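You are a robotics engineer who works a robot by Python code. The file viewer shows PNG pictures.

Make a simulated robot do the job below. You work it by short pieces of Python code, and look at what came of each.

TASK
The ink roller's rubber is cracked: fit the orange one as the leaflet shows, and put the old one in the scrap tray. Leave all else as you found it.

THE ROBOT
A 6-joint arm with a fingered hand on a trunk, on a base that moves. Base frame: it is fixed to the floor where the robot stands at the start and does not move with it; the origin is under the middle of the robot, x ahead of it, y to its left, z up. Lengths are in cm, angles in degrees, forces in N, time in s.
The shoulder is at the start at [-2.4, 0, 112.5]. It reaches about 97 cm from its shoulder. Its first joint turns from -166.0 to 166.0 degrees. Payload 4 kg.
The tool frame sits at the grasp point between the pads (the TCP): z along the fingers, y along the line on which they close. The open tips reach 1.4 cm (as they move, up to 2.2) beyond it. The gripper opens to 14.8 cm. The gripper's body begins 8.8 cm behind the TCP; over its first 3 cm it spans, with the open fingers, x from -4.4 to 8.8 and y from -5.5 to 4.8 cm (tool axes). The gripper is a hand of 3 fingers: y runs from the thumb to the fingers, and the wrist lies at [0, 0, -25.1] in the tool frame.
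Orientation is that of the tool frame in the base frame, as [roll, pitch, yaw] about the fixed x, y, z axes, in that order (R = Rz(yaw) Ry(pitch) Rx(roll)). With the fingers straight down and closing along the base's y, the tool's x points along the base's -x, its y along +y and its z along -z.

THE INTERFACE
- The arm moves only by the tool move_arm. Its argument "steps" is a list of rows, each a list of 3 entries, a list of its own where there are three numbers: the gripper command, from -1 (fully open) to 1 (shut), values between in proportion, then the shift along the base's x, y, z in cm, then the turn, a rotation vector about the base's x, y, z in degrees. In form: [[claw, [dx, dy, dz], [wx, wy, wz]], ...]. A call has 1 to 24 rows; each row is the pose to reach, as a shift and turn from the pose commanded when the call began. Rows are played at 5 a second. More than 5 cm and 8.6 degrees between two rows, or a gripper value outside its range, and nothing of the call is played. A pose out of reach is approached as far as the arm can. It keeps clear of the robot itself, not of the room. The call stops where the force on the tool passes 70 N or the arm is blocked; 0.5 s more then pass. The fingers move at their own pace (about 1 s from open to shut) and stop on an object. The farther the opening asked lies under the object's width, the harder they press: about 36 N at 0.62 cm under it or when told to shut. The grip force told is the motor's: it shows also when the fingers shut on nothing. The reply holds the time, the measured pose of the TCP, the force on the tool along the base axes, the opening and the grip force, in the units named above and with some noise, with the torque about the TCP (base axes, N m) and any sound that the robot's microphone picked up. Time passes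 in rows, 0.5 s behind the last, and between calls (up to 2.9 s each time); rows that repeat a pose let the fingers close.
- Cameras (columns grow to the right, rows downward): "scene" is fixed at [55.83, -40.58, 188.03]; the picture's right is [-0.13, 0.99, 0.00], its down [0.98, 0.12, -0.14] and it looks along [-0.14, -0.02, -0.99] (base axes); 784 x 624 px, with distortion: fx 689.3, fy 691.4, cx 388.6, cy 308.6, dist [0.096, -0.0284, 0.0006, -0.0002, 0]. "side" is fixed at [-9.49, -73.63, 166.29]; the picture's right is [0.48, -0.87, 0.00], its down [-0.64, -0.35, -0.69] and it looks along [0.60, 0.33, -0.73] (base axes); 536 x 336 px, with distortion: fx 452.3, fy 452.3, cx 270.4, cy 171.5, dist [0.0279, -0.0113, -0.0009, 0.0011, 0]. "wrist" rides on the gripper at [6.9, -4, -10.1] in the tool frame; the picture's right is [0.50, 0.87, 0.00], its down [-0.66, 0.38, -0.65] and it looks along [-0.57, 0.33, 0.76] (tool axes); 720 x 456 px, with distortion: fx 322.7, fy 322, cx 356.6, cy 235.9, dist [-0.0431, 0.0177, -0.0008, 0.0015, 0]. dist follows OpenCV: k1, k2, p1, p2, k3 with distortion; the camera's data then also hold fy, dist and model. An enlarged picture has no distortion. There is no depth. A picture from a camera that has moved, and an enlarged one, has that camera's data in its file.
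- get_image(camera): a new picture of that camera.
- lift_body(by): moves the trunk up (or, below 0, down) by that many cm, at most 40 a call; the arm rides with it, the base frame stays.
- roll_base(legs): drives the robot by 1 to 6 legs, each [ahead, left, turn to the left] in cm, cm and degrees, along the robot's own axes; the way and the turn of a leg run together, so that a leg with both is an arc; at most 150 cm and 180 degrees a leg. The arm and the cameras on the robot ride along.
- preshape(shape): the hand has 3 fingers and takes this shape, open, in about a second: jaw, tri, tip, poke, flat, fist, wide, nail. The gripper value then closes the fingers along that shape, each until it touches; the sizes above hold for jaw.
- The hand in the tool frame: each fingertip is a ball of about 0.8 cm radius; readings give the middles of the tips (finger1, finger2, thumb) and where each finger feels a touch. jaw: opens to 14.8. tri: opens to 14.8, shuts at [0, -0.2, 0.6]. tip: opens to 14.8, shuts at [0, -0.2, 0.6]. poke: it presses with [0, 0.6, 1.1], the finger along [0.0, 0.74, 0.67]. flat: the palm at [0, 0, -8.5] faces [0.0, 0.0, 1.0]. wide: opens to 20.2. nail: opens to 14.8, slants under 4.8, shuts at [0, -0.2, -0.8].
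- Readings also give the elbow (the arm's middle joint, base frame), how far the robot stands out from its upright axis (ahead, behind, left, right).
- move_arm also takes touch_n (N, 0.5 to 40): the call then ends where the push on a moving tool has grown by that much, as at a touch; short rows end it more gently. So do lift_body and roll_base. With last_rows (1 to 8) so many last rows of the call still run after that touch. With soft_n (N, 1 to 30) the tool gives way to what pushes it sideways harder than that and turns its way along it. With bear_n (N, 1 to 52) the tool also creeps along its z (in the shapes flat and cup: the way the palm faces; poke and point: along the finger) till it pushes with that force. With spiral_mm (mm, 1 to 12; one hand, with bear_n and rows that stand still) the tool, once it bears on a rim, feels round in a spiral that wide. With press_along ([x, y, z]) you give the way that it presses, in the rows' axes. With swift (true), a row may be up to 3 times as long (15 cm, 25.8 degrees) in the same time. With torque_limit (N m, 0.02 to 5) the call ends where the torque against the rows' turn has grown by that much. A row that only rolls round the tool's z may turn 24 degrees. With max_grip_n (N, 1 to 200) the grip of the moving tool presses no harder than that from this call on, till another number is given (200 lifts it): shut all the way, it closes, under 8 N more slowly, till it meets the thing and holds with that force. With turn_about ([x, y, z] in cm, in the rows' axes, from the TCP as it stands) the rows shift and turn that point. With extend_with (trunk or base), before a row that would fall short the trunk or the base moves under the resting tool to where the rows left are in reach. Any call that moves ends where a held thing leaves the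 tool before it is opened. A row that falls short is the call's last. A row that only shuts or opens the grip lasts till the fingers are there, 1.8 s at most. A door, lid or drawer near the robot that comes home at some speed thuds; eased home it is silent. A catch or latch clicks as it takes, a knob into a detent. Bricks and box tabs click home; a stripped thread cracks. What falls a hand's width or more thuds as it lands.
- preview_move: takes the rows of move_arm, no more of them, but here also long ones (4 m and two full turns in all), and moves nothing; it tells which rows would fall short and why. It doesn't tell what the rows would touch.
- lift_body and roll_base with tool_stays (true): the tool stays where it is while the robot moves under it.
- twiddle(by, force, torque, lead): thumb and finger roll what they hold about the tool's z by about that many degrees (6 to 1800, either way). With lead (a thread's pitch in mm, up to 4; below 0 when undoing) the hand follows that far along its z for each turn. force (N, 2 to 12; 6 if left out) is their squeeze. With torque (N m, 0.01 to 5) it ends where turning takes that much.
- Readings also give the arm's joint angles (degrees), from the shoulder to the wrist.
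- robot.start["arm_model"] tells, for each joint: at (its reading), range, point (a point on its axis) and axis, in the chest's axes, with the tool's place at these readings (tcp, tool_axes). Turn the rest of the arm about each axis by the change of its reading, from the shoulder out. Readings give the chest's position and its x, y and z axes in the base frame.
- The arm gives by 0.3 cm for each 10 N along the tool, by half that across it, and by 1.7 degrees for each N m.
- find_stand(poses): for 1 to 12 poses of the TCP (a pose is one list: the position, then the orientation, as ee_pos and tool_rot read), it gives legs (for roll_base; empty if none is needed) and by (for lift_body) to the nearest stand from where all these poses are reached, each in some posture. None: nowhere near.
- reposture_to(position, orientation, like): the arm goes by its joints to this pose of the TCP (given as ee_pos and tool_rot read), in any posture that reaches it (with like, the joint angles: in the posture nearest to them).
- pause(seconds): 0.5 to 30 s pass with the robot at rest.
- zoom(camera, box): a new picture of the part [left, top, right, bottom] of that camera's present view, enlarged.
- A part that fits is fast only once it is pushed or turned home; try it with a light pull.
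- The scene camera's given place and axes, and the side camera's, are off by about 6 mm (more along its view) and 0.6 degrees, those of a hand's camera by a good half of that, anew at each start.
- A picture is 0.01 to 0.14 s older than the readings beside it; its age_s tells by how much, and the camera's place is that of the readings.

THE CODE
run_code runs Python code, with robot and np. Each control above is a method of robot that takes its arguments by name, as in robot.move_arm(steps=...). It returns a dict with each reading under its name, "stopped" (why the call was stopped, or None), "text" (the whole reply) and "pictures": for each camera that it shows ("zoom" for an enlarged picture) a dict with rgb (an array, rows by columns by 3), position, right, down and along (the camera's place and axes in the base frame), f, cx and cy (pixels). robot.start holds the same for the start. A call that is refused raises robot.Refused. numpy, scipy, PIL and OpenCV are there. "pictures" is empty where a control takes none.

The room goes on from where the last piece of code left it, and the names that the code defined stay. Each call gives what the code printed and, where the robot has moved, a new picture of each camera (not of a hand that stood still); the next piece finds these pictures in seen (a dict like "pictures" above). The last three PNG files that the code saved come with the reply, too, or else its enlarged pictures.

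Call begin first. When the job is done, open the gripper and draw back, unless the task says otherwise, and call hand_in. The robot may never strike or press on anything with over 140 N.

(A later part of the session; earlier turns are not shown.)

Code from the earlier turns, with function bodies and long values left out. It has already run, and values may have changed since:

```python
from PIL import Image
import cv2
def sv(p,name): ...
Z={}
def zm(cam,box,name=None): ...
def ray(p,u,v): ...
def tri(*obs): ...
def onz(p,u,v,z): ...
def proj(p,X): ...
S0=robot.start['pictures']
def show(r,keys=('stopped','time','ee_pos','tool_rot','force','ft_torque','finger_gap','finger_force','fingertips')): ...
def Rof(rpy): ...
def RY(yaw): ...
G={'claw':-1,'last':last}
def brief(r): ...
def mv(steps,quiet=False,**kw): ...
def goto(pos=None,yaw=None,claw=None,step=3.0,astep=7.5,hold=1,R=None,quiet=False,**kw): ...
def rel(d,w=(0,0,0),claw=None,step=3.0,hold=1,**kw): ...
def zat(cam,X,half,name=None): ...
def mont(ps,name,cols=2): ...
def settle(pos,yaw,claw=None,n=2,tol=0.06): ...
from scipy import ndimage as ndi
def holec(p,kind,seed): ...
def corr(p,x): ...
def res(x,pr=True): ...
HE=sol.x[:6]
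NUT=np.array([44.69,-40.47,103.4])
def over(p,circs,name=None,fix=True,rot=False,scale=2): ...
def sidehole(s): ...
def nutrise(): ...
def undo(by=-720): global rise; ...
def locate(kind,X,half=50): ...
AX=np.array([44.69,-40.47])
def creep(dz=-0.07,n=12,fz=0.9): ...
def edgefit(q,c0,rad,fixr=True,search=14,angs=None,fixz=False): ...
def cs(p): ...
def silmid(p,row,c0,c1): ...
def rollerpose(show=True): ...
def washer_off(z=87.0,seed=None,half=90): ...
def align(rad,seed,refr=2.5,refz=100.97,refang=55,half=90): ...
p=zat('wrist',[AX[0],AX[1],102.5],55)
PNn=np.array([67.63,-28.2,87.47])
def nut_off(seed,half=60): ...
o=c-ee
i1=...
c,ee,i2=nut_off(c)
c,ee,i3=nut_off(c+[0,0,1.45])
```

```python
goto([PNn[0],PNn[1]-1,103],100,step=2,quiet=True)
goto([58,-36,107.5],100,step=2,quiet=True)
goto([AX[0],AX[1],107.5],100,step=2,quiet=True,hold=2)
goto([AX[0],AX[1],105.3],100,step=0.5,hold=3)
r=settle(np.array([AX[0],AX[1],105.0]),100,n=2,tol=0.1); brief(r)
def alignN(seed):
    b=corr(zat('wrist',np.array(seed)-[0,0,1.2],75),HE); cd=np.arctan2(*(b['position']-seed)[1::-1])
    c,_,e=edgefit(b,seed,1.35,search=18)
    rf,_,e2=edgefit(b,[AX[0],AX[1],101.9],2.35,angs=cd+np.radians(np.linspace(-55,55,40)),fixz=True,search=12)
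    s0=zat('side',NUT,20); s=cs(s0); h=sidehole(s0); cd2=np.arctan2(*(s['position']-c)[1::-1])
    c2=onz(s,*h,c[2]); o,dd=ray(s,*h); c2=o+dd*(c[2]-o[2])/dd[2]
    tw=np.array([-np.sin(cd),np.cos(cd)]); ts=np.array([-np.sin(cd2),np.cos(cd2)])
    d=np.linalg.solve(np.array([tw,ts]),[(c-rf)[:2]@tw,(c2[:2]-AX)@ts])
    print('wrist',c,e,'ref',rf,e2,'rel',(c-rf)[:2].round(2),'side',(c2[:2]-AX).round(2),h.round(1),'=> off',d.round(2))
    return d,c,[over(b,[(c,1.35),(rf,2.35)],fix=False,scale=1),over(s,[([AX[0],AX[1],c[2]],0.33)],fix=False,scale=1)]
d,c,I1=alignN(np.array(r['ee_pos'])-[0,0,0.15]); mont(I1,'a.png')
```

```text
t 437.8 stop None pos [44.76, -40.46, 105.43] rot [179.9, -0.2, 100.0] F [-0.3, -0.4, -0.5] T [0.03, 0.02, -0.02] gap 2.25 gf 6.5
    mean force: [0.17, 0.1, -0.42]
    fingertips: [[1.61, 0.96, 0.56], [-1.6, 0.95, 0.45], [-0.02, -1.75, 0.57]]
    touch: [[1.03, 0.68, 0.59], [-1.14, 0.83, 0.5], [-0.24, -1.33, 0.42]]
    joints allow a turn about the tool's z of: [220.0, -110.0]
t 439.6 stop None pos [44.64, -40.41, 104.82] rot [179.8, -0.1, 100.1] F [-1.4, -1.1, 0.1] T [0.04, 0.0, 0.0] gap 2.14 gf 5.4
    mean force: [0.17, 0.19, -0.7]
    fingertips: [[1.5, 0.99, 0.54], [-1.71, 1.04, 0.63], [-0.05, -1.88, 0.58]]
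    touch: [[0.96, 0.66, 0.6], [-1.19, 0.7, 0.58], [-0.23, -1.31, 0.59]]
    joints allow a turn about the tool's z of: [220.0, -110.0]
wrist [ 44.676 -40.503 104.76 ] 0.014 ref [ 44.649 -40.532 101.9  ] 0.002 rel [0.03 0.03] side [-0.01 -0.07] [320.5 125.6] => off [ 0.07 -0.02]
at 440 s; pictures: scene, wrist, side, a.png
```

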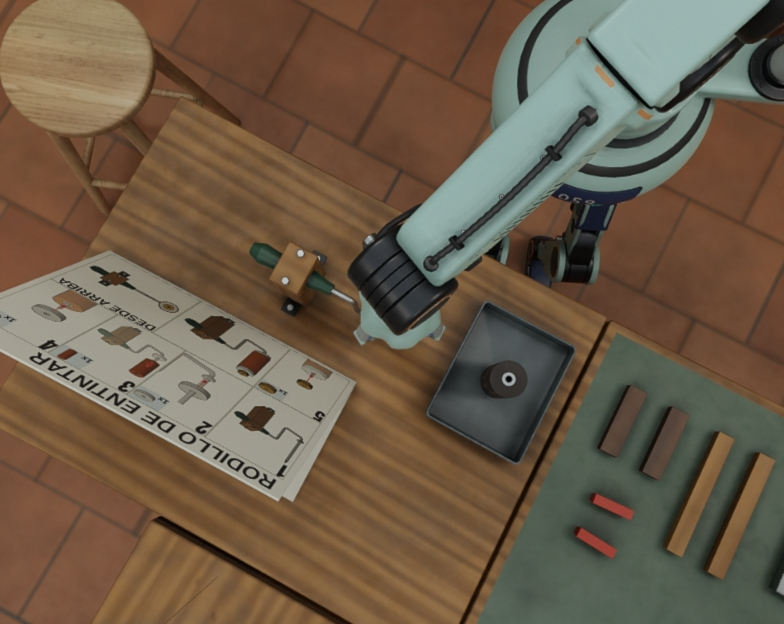

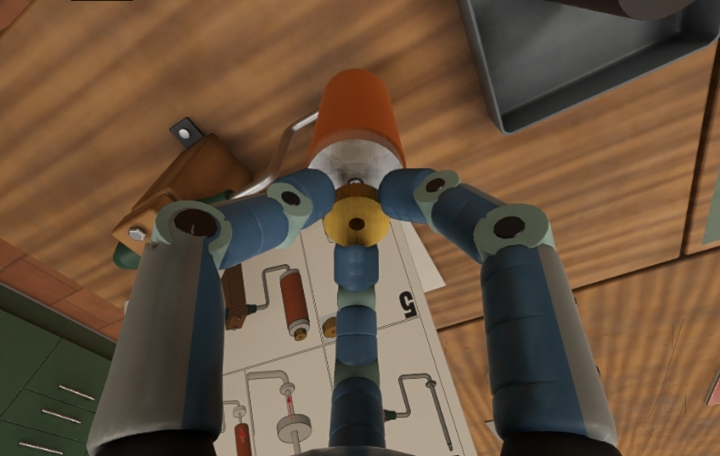

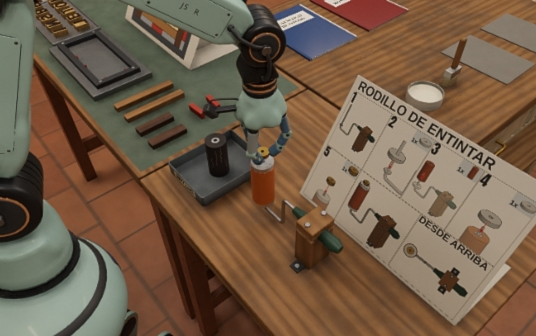

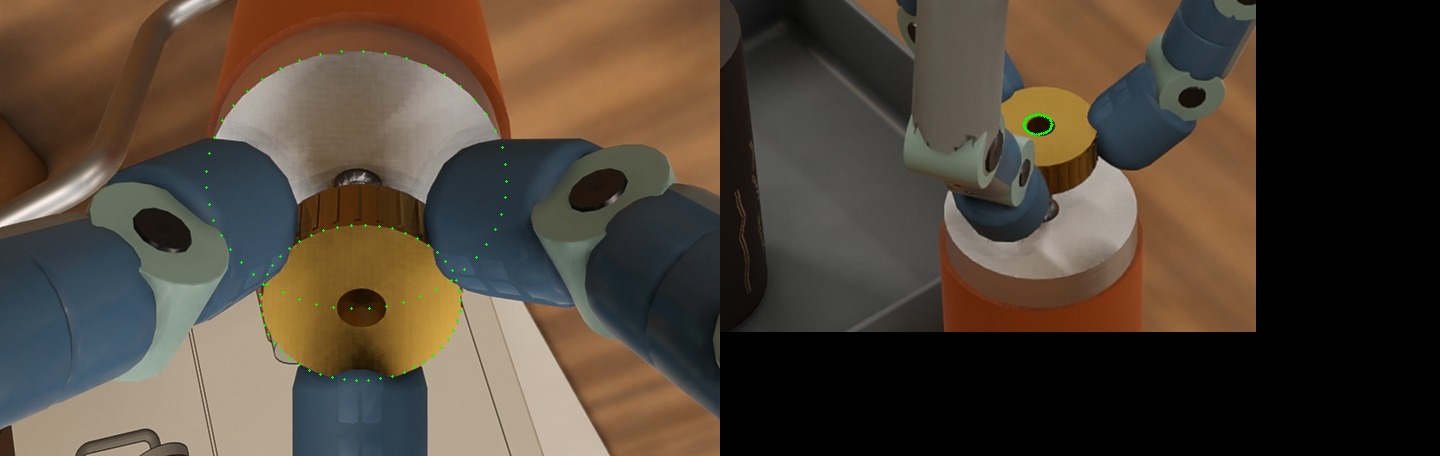

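```python
rel([-0.05,0.02,-0.1],hold=3,quiet=True)
for i in range(12):
    r=mv([[1,[0,0,-0.1],[0,0,0]]]*4,quiet=True); ri,dx,s=nutrise()
    print(r['ee_pos'],r['mean force'],round(ri,2),round(dx,1))
    if r['mean force'][2]>1.3: break
mont([zat('wrist',np.array(r['ee_pos'])-[0,0,0.5],60),s],'a.png')
```

```text
[44.64, -40.37, 104.81] [0.09, -0.19, -0.54] 1.03 -4.4
[44.59, -40.39, 104.63] [0.12, -0.75, -0.35] 0.9 -4.2
[44.59, -40.39, 104.64] [0.19, -0.74, -0.54] 0.91 -4.2
[44.61, -40.41, 104.44] [0.25, -0.57, -0.19] 0.73 -3.7
[44.52, -40.46, 104.36] [0.25, 0.2, -0.74] 0.58 0.0
[44.63, -40.48, 104.26] [0.23, 0.13, -0.26] 0.48 -0.1
[44.63, -40.48, 104.24] [0.25, 0.26, -0.5] 0.46 -0.2
[44.7, -40.43, 103.99] [0.31, 0.02, -0.5] 0.4 -0.4
[44.7, -40.43, 103.99] [0.72, 0.16, -0.24] 0.4 -0.4
[44.47, -40.58, 104.05] [1.78, 0.3, 1.75] 0.4 -0.4
at 450 s; pictures: scene, wrist, side, a.png
```

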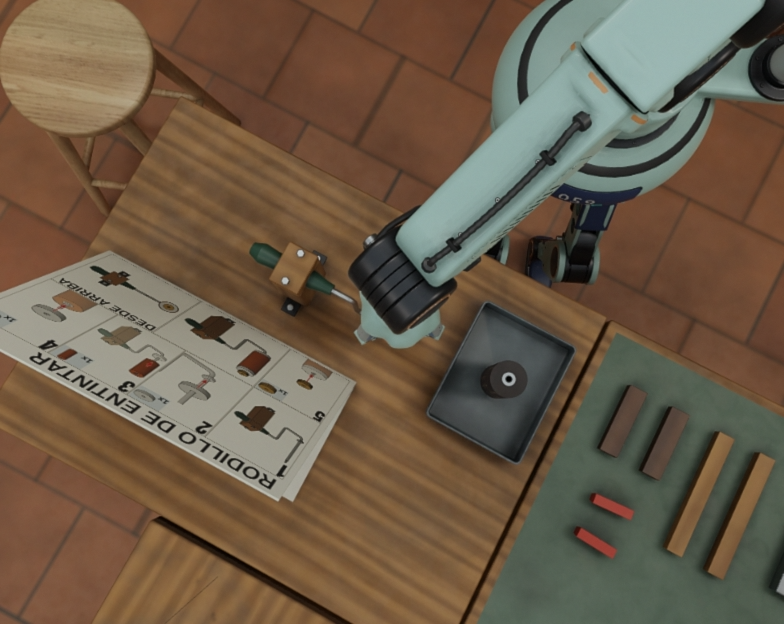

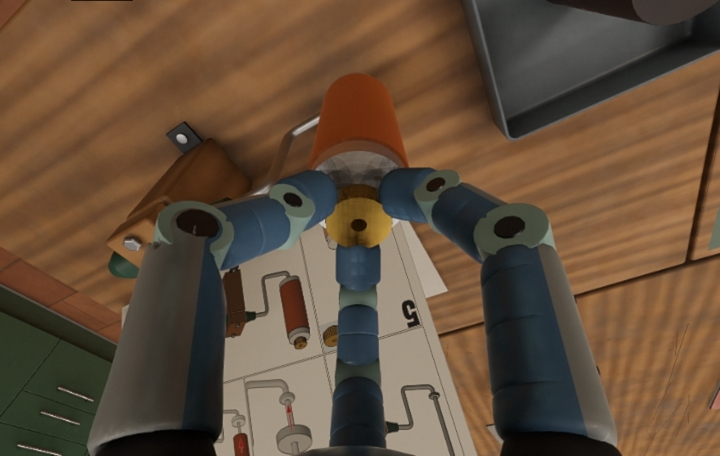

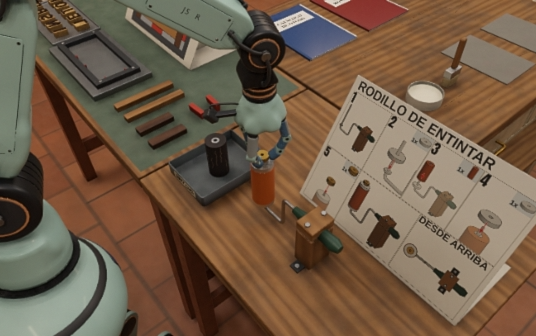

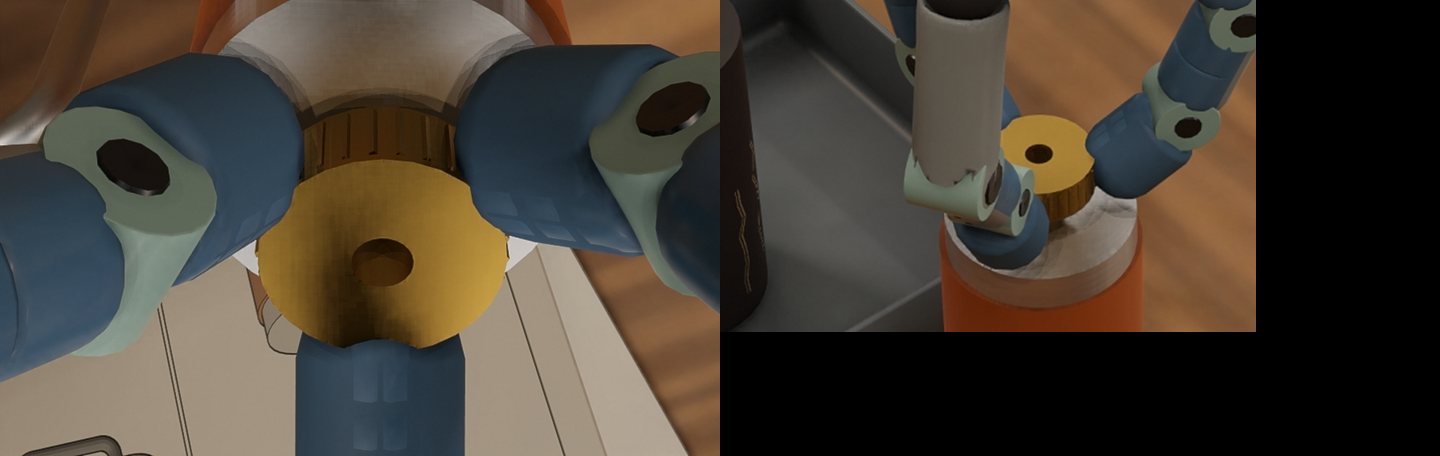

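```python
rel([0.08,0.02,0],hold=3)
r=robot.twiddle(by=360,force=7,lead=1.0,torque=0.08); G['last']=r; brief(r)
rise,dx,s=nutrise(); print(rise,dx)
mont([zat('wrist',np.array(r['ee_pos'])-[0,0,0.5],60),s],'a.png')
```

```text
t 450.4 stop None pos [44.47, -40.57, 104.04] rot [179.7, -0.1, 100.1] F [0.7, 0.8, 2.8] T [-0.01, -0.01, -0.02] gap 2.14 gf 7.3
    mean force: [0.95, 0.06, 2.73]
    fingertips: [[1.59, 0.95, 0.64], [-1.59, 1.04, 0.61], [0.02, -1.83, 0.56]]
    touch: [[0.99, 0.79, 0.65], [-1.2, 0.76, 0.65], [-0.25, -1.19, 0.54]]
    joints allow a turn about the tool's z of: [220.0, -110.0]
t 469.8 stop None pos [44.79, -40.51, 103.93] rot [-179.7, 0.4, -80.0] F [0.8, -0.1, 0.0] T [-0.01, 0.0, 0.01] gap 3.17 gf 0.0
    mean force: [0.22, -0.01, -0.44]
    fingertips: [[2.0, 1.21, 0.58], [-2.07, 1.2, 0.62], [0.01, -2.42, 0.59]]
    fingers rolled: 360.0
    strokes: 3
0.30053355339446647 -0.03704496788003553
at 470 s; pictures: scene, wrist, side, a.png
```

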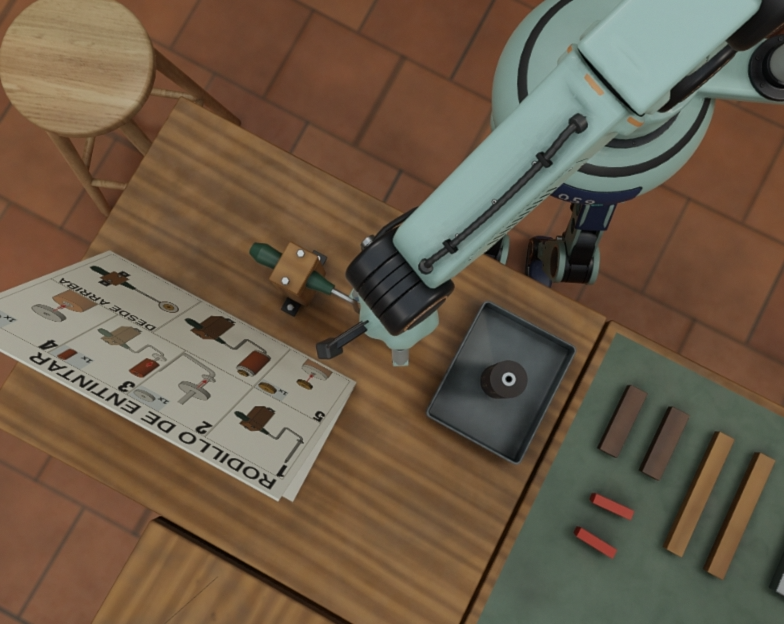

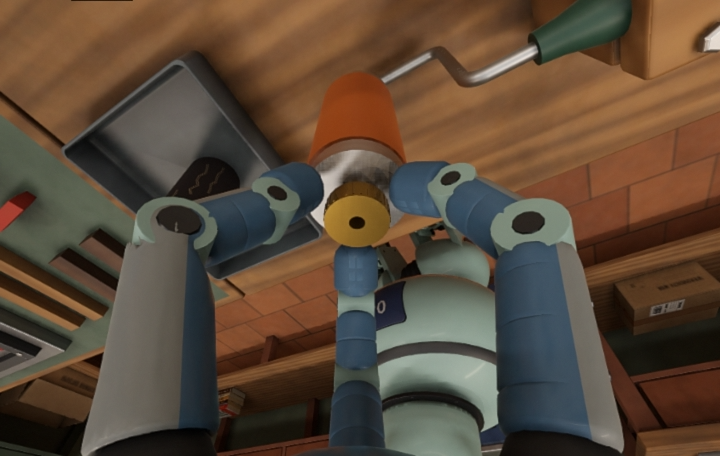

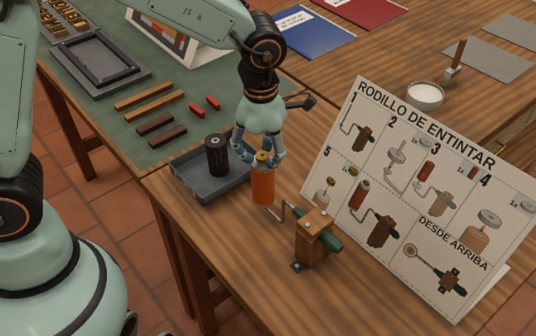

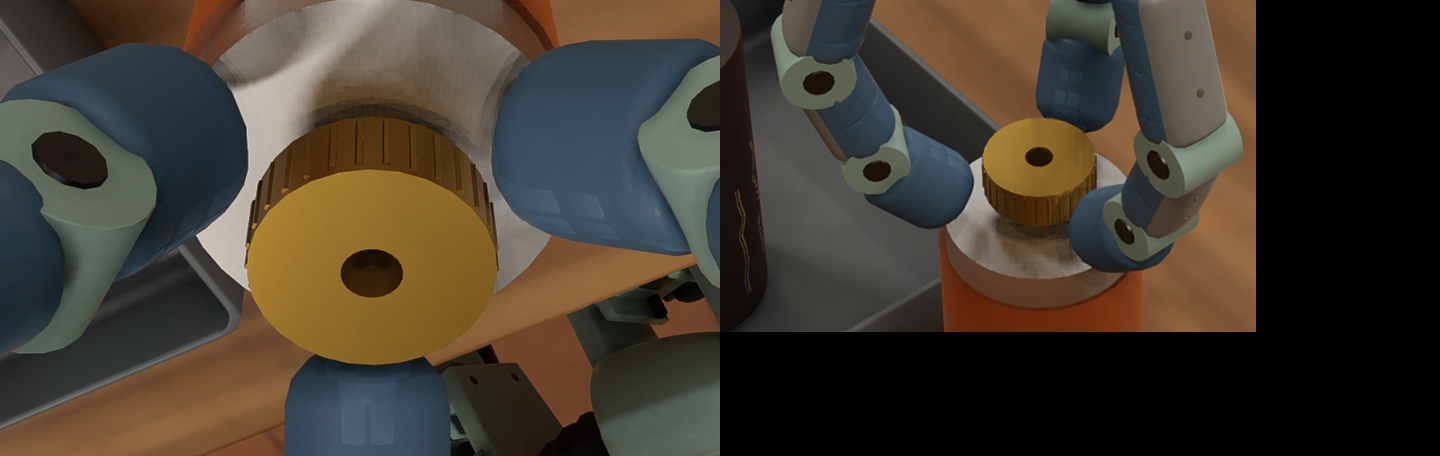

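```python
G['claw']=0.55
r=robot.twiddle(by=720,force=7,lead=1.0,torque=0.08); G['last']=r; brief(r)
rise,dx,s=nutrise(); print(rise,dx)
if not r['stopped']:
    yaw=r['tool_rot'][2]
    brief(settle(np.array([AX[0],AX[1],103.6+rise]),yaw,claw=0.55,n=2,tol=0.1))
    r=robot.twiddle(by=540,force=7,lead=1.0,torque=0.08); G['last']=r; brief(r)
    rise,dx,s=nutrise(); print(rise,dx)
mont([zat('wrist',np.array(r['ee_pos'])-[0,0,0.5],60),s],'a.png')
```

```text
t 518.6 stop None pos [44.66, -40.59, 103.63] rot [-178.8, -0.1, -80.9] F [-0.2, 0.6, 0.0] T [0.01, 0.02, 0.01] gap 3.25 gf 0.1
    mean force: [0.04, -0.08, 0.35]
    fingertips: [[2.11, 1.21, 0.68], [-2.07, 1.2, 0.62], [0.01, -2.42, 0.59]]
    fingers rolled: 720.0
    strokes: 5
0.10031981913676377 0.10000000000002274
t 519.3 stop None pos [44.69, -40.44, 103.75] rot [179.8, 0.1, -80.8] F [0.0, -0.1, 0.2] T [0.0, 0.0, -0.02] gap 3.27 gf 0.1
    mean force: [0.09, -0.18, 0.0]
    fingertips: [[2.11, 1.21, 0.68], [-2.14, 1.36, 0.57], [0.01, -2.42, 0.59]]
    joints allow a turn about the tool's z of: [40.0, -300.0]
t 554.5 stop the twist at the wrist rose to the torque asked for pos [44.63, -40.52, 103.47] rot [-179.7, 0.4, -50.3] F [-0.3, -0.2, -1.8] T [0.01, 0.04, -0.01] gap 3.04 gf 0.1
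    mean force: [-0.1, 0.07, 0.3]
    fingertips: [[2.07, 1.12, 0.51], [-1.87, 1.41, 0.65], [0.06, -2.3, 0.56]]
    fingers rolled: 338.0
    strokes: 4
    stopped: the twist at the wrist rose to the torque asked for
0.5159468438538206 -9.899999999999977
at 554 s; pictures: scene, wrist, side, a.png
```

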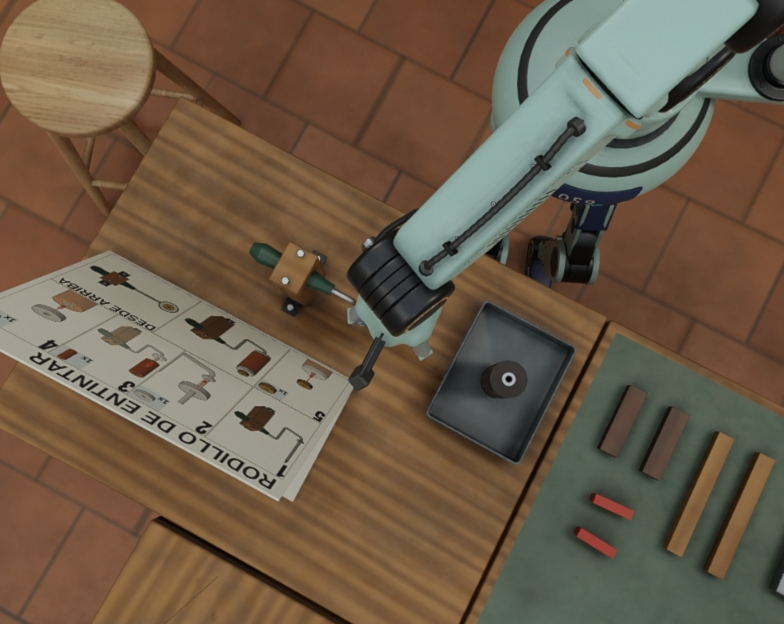

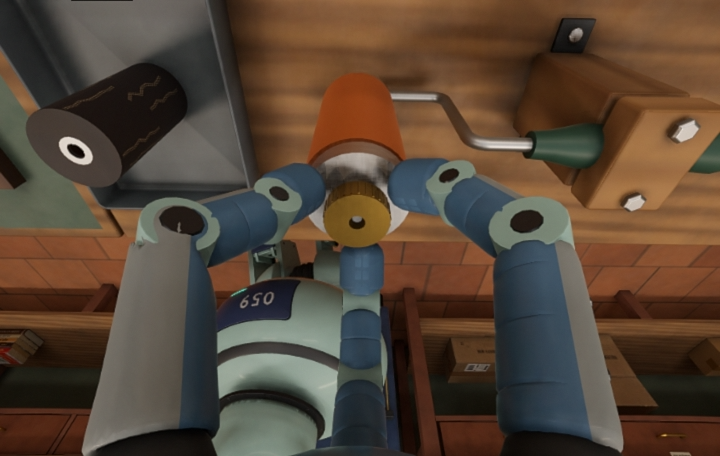

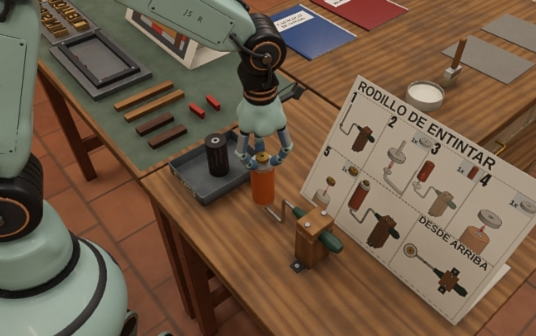

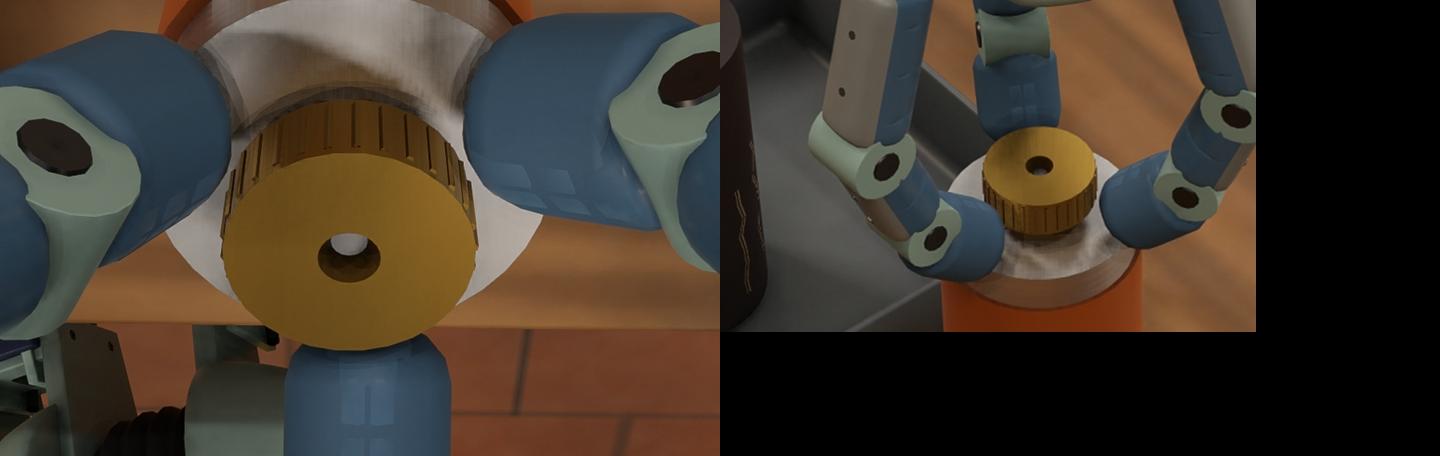

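```python
brief(settle(np.array([AX[0],AX[1],103.62]),-50,claw=0.55,n=2,tol=0.1))
r=mv([[1,[0,0,0],[0,0,0]]]*5,max_grip_n=12)
def tq(n=4):
    T=[robot.pause(seconds=0.5) for i in range(n)]; G['last']=T[-1]
    return np.mean([t['ft_torque'] for t in T],0).round(3),T[-1]
T0,_=tq(); print(T0)
for i in range(14):
    r=mv([[1,[0,0,0],[0,0,-1.5]],[1,[0,0,0],[0,0,-3]],[1,[0,0,0],[0,0,-3]]],quiet=True,torque_limit=0.2)
    T,r2=tq(3); print(r['stopped'],r2['tool_rot'],T,r2['mean force'],r2['finger_force'],[l for l in r['text'].split('\n') if 'sound' in l or 'heard' in l])
    if T[2]-T0[2]>0.17 or r['stopped']: break
mont([zat('wrist',NUT,60),zat('side',NUT,20)],'a.png')
```

```text
t 555.9 stop None pos [44.77, -40.32, 103.54] rot [-179.9, -0.1, -49.9] F [0.8, 0.5, -0.4] T [0.0, -0.01, 0.03] gap 3.21 gf 0.0
    mean force: [0.05, 0.15, -0.09]
    fingertips: [[2.09, 1.16, 0.57], [-2.16, 1.36, 0.61], [0.05, -2.42, 0.59]]
    joints allow a turn about the tool's z of: [70.0, -260.0]
t 557.7 stop None pos [44.78, -40.34, 103.51] rot [-179.9, -0.2, -49.9] F [-0.5, 0.5, -0.2] T [-0.02, -0.01, -0.03] gap 2.06 gf 8.5
    mean force: [0.1, -0.32, 0.09]
    fingertips: [[1.76, 0.96, 0.56], [-1.6, 0.91, 0.61], [0.03, -1.77, 0.58]]
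    touch: [[1.36, 0.71, 0.59], [-1.09, 0.8, 0.58], [0.11, -1.01, 0.58]]
    joints allow a turn about the tool's z of: [70.0, -260.0]
[-0.032 -0.012 -0.038]
None [-180.0, -0.4, -52.5] [ 0.003 -0.007 -0.007] [0.66, 0.79, 0.17] 8.0 []
None [179.9, -0.3, -55.5] [-0.04   0.013  0.09 ] [0.04, 0.57, 0.47] 12.3 []
None [-179.9, -0.1, -58.3] [-0.033 -0.003  0.173] [0.14, 0.21, 0.21] 12.3 []
at 567 s; pictures: scene, wrist, side, a.png
```

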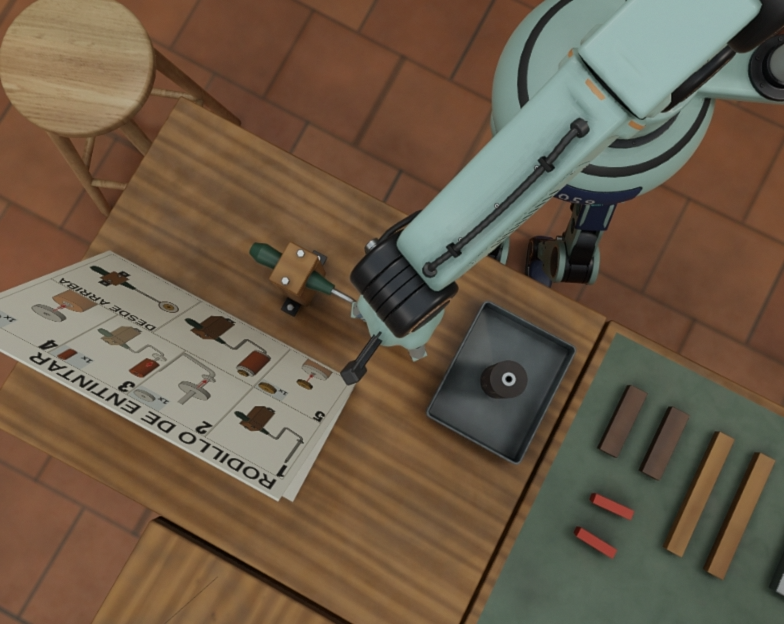

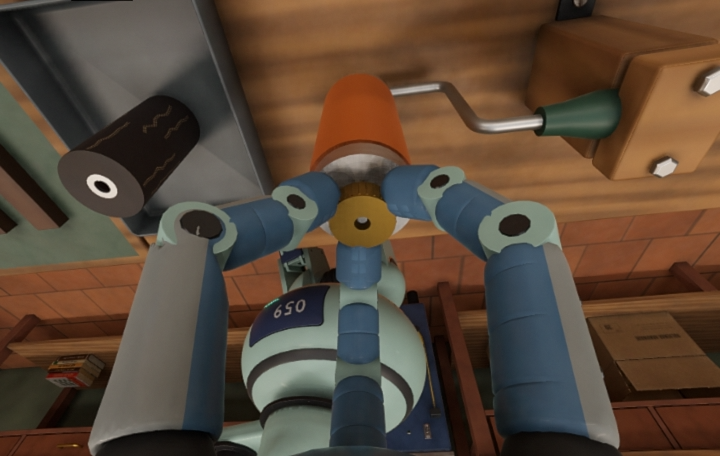

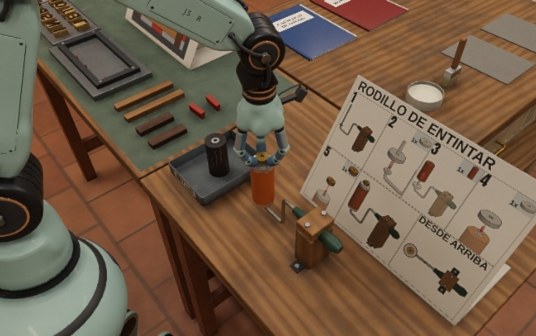

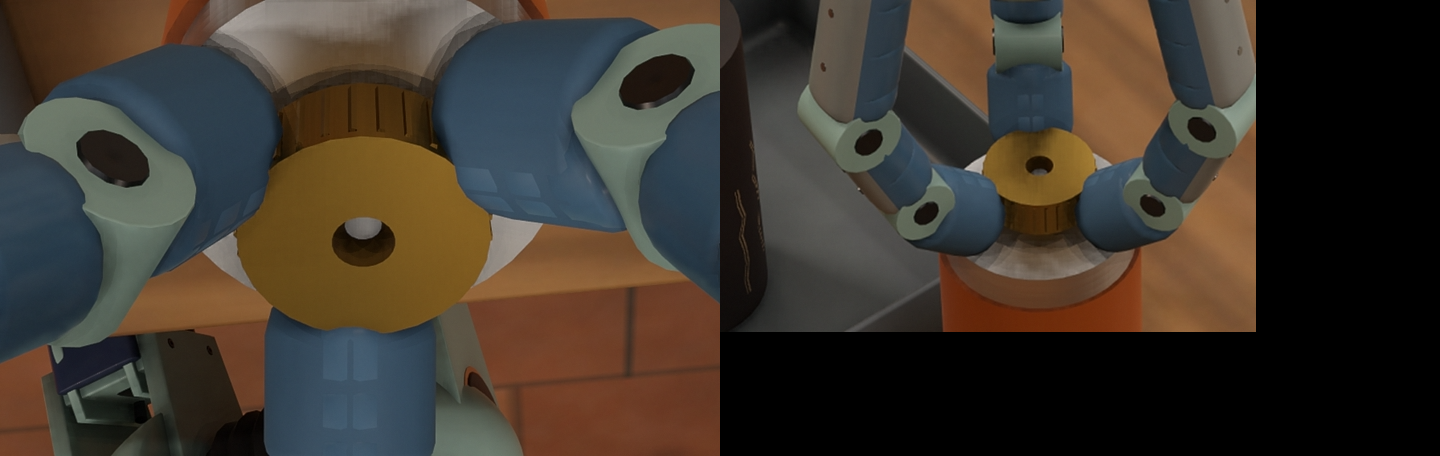

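```python
r=mv([[0.66,[0,0,0],[0,0,0]]]*2+[[0.45,[0,0,0],[0,0,0]]]*3)
r=rel([0,0,8],step=1.5,quiet=True)
goto([40,-34,120],20,quiet=True)
r=goto([34,-28,122],100,claw=-1)
a=zm('side',[220,145,310,215]); b=zm('scene',[335,273,465,377])
def crop(p,box,k): 
    return cv2.resize(p['rgb'][box[1]:box[3],box[0]:box[2]],None,fx=k,fy=k,interpolation=cv2.INTER_CUBIC)
mont([crop(Z['d1'],(170,10,350,330),2),crop(a,(170,10,350,330),2),crop(Z['s1'],(290,180,470,360),2),crop(b,(290,180,470,360),2)],'a.png',4)
```

```text
t 568.2 stop None pos [44.79, -40.38, 103.53] rot [-179.9, 0.0, -58.8] F [-0.2, -0.6, 0.0] T [-0.02, -0.02, 0.04] gap 4.15 gf 0.1
    mean force: [-0.01, -0.01, 0.47]
    fingertips: [[2.35, 1.4, 0.53], [-2.59, 1.54, 0.64], [0.0, -2.79, 0.69]]
    joints allow a turn about the tool's z of: [60.0, -270.0]
t 574.1 stop None pos [36.36, -30.36, 121.26] rot [179.8, 0.3, 69.9] F [-0.3, -0.4, 0.1] T [-0.03, 0.01, 0.0] gap 14.81 gf 0.0
    fingertips: [[7.19, 4.08, 0.6], [-7.1, 4.13, 0.62], [-0.07, -8.23, 0.65]]
    out of reach, approached as far as the arm can: row 8 (row 8: the arm would meet the robot's body; short by 0.9 cm and 8.0 degrees)
    joints allow a turn about the tool's z of: [190.0, -150.0]
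at 574 s; pictures: scene, wrist, side, a.png
```

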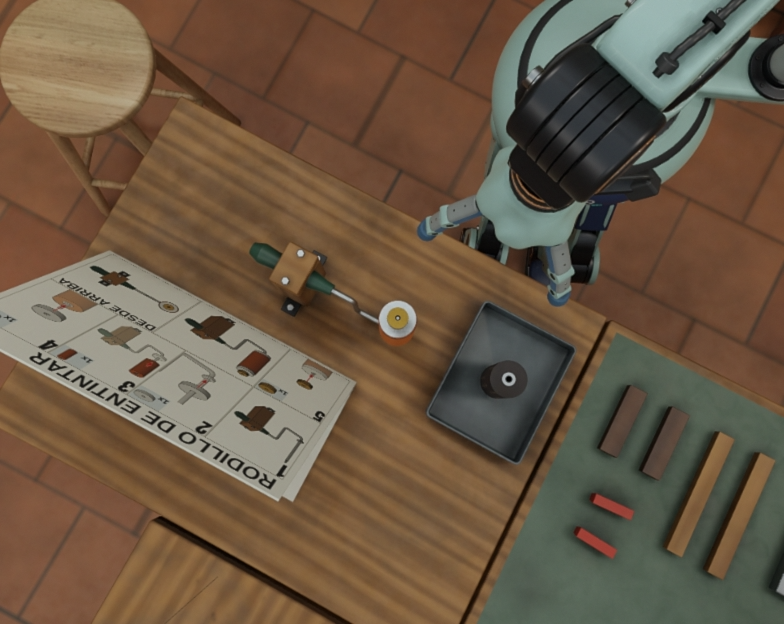

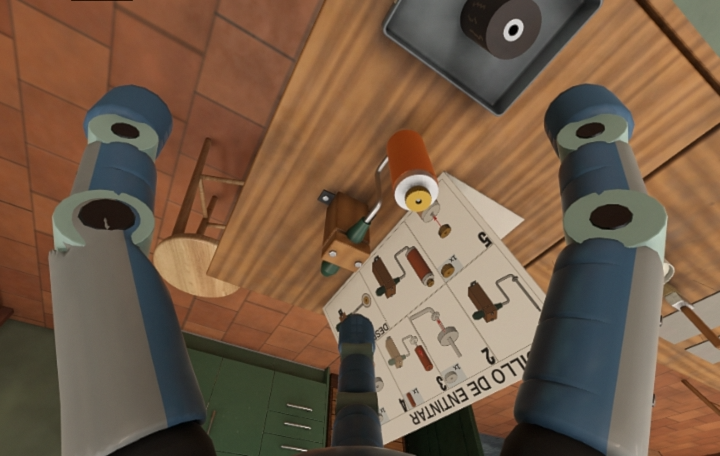

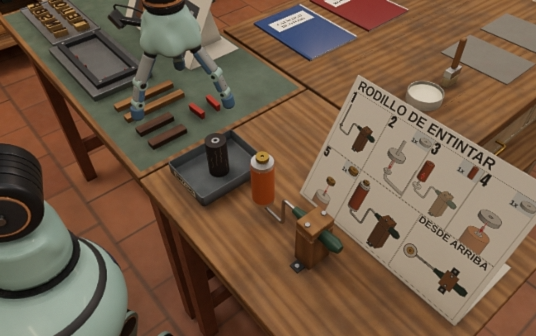

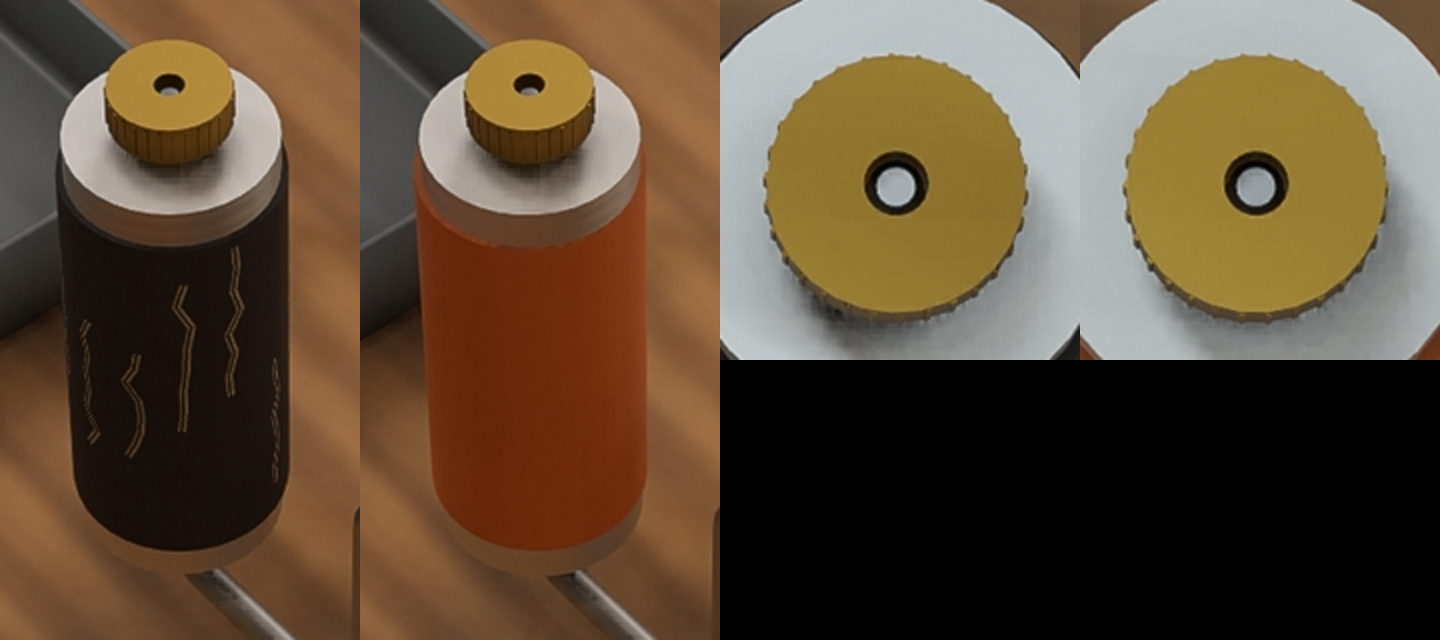

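```python
r=goto([37,-35,123],70,claw=-1)
def ycen(p):
    im=p['rgb'][20:100,210:300].astype(float); w=np.clip((im[...,1]-im[...,2]-45)/25,0,1)
    return np.round(ndi.center_of_mass(w),2),w.sum().round()
a=zm('side',[220,145,310,215]); print(ycen(Z['d1']),ycen(a),'17 px per cm')
now=robot.get_image(camera='scene')['pictures']['scene']['rgb'].astype(float); was=S0['scene']['rgb'].astype(float)
df=np.abs(cv2.GaussianBlur(now*was.mean()/now.mean(),(0,0),1)-cv2.GaussianBlur(was,(0,0),1)).max(2)
Image.fromarray(np.clip(df*4,0,255).astype(np.uint8)).save('a.png')
zm('side',[150,110,360,280],'b.png');
```

```text
t 575.0 stop None pos [36.87, -34.98, 122.94] rot [-179.9, -0.2, 69.9] F [-0.9, 0.8, 0.6] T [0.0, -0.01, -0.03] gap 14.81 gf 0.1
    fingertips: [[7.19, 4.08, 0.6], [-7.1, 4.13, 0.62], [-0.07, -8.23, 0.65]]
    joints allow a turn about the tool's z of: [190.0, -140.0]
(array([32.25, 44.34]), np.float64(2088.0)) (array([32.23, 44.28]), np.float64(2089.0)) 17 px per cm
at 575 s; pictures: scene, wrist, side, a.png, b.png
```

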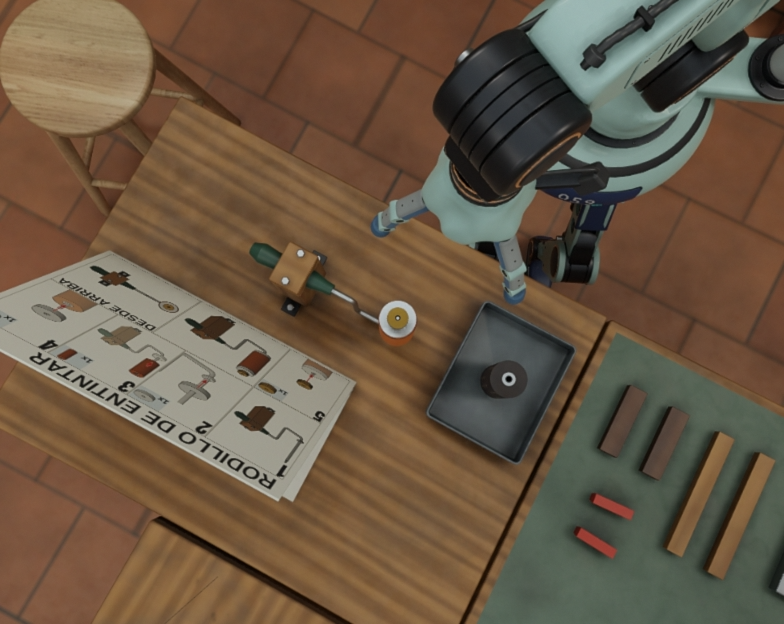

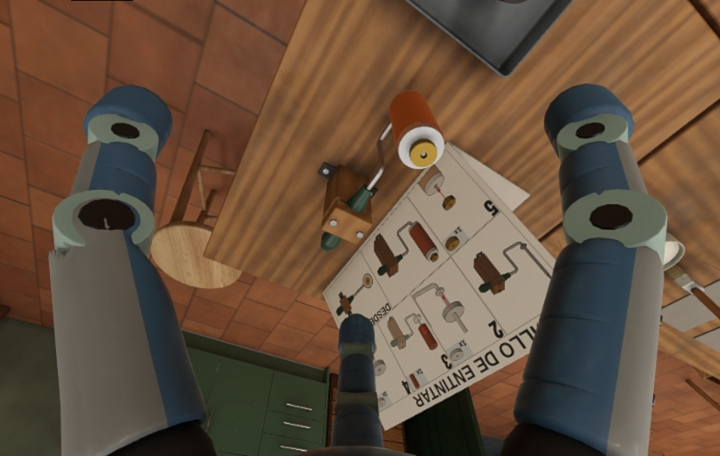

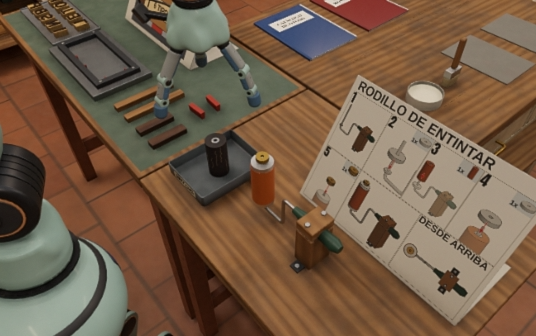

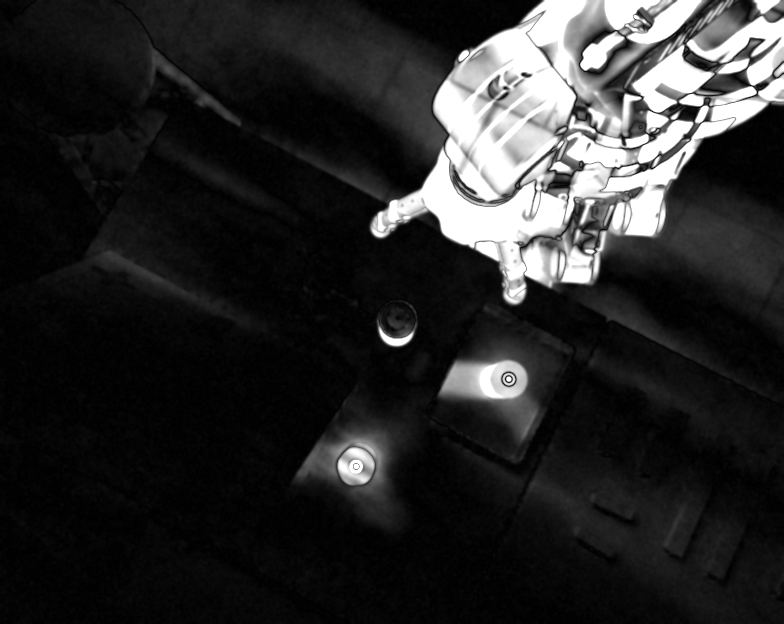

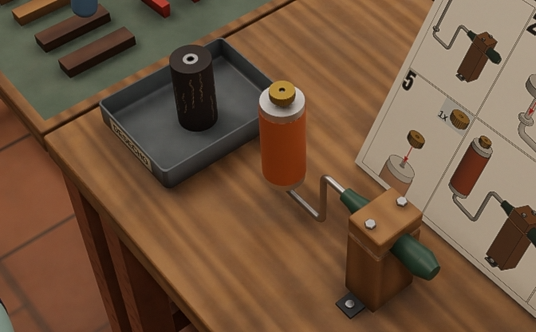

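Request:
hand_in()

```text
Handed in.
```

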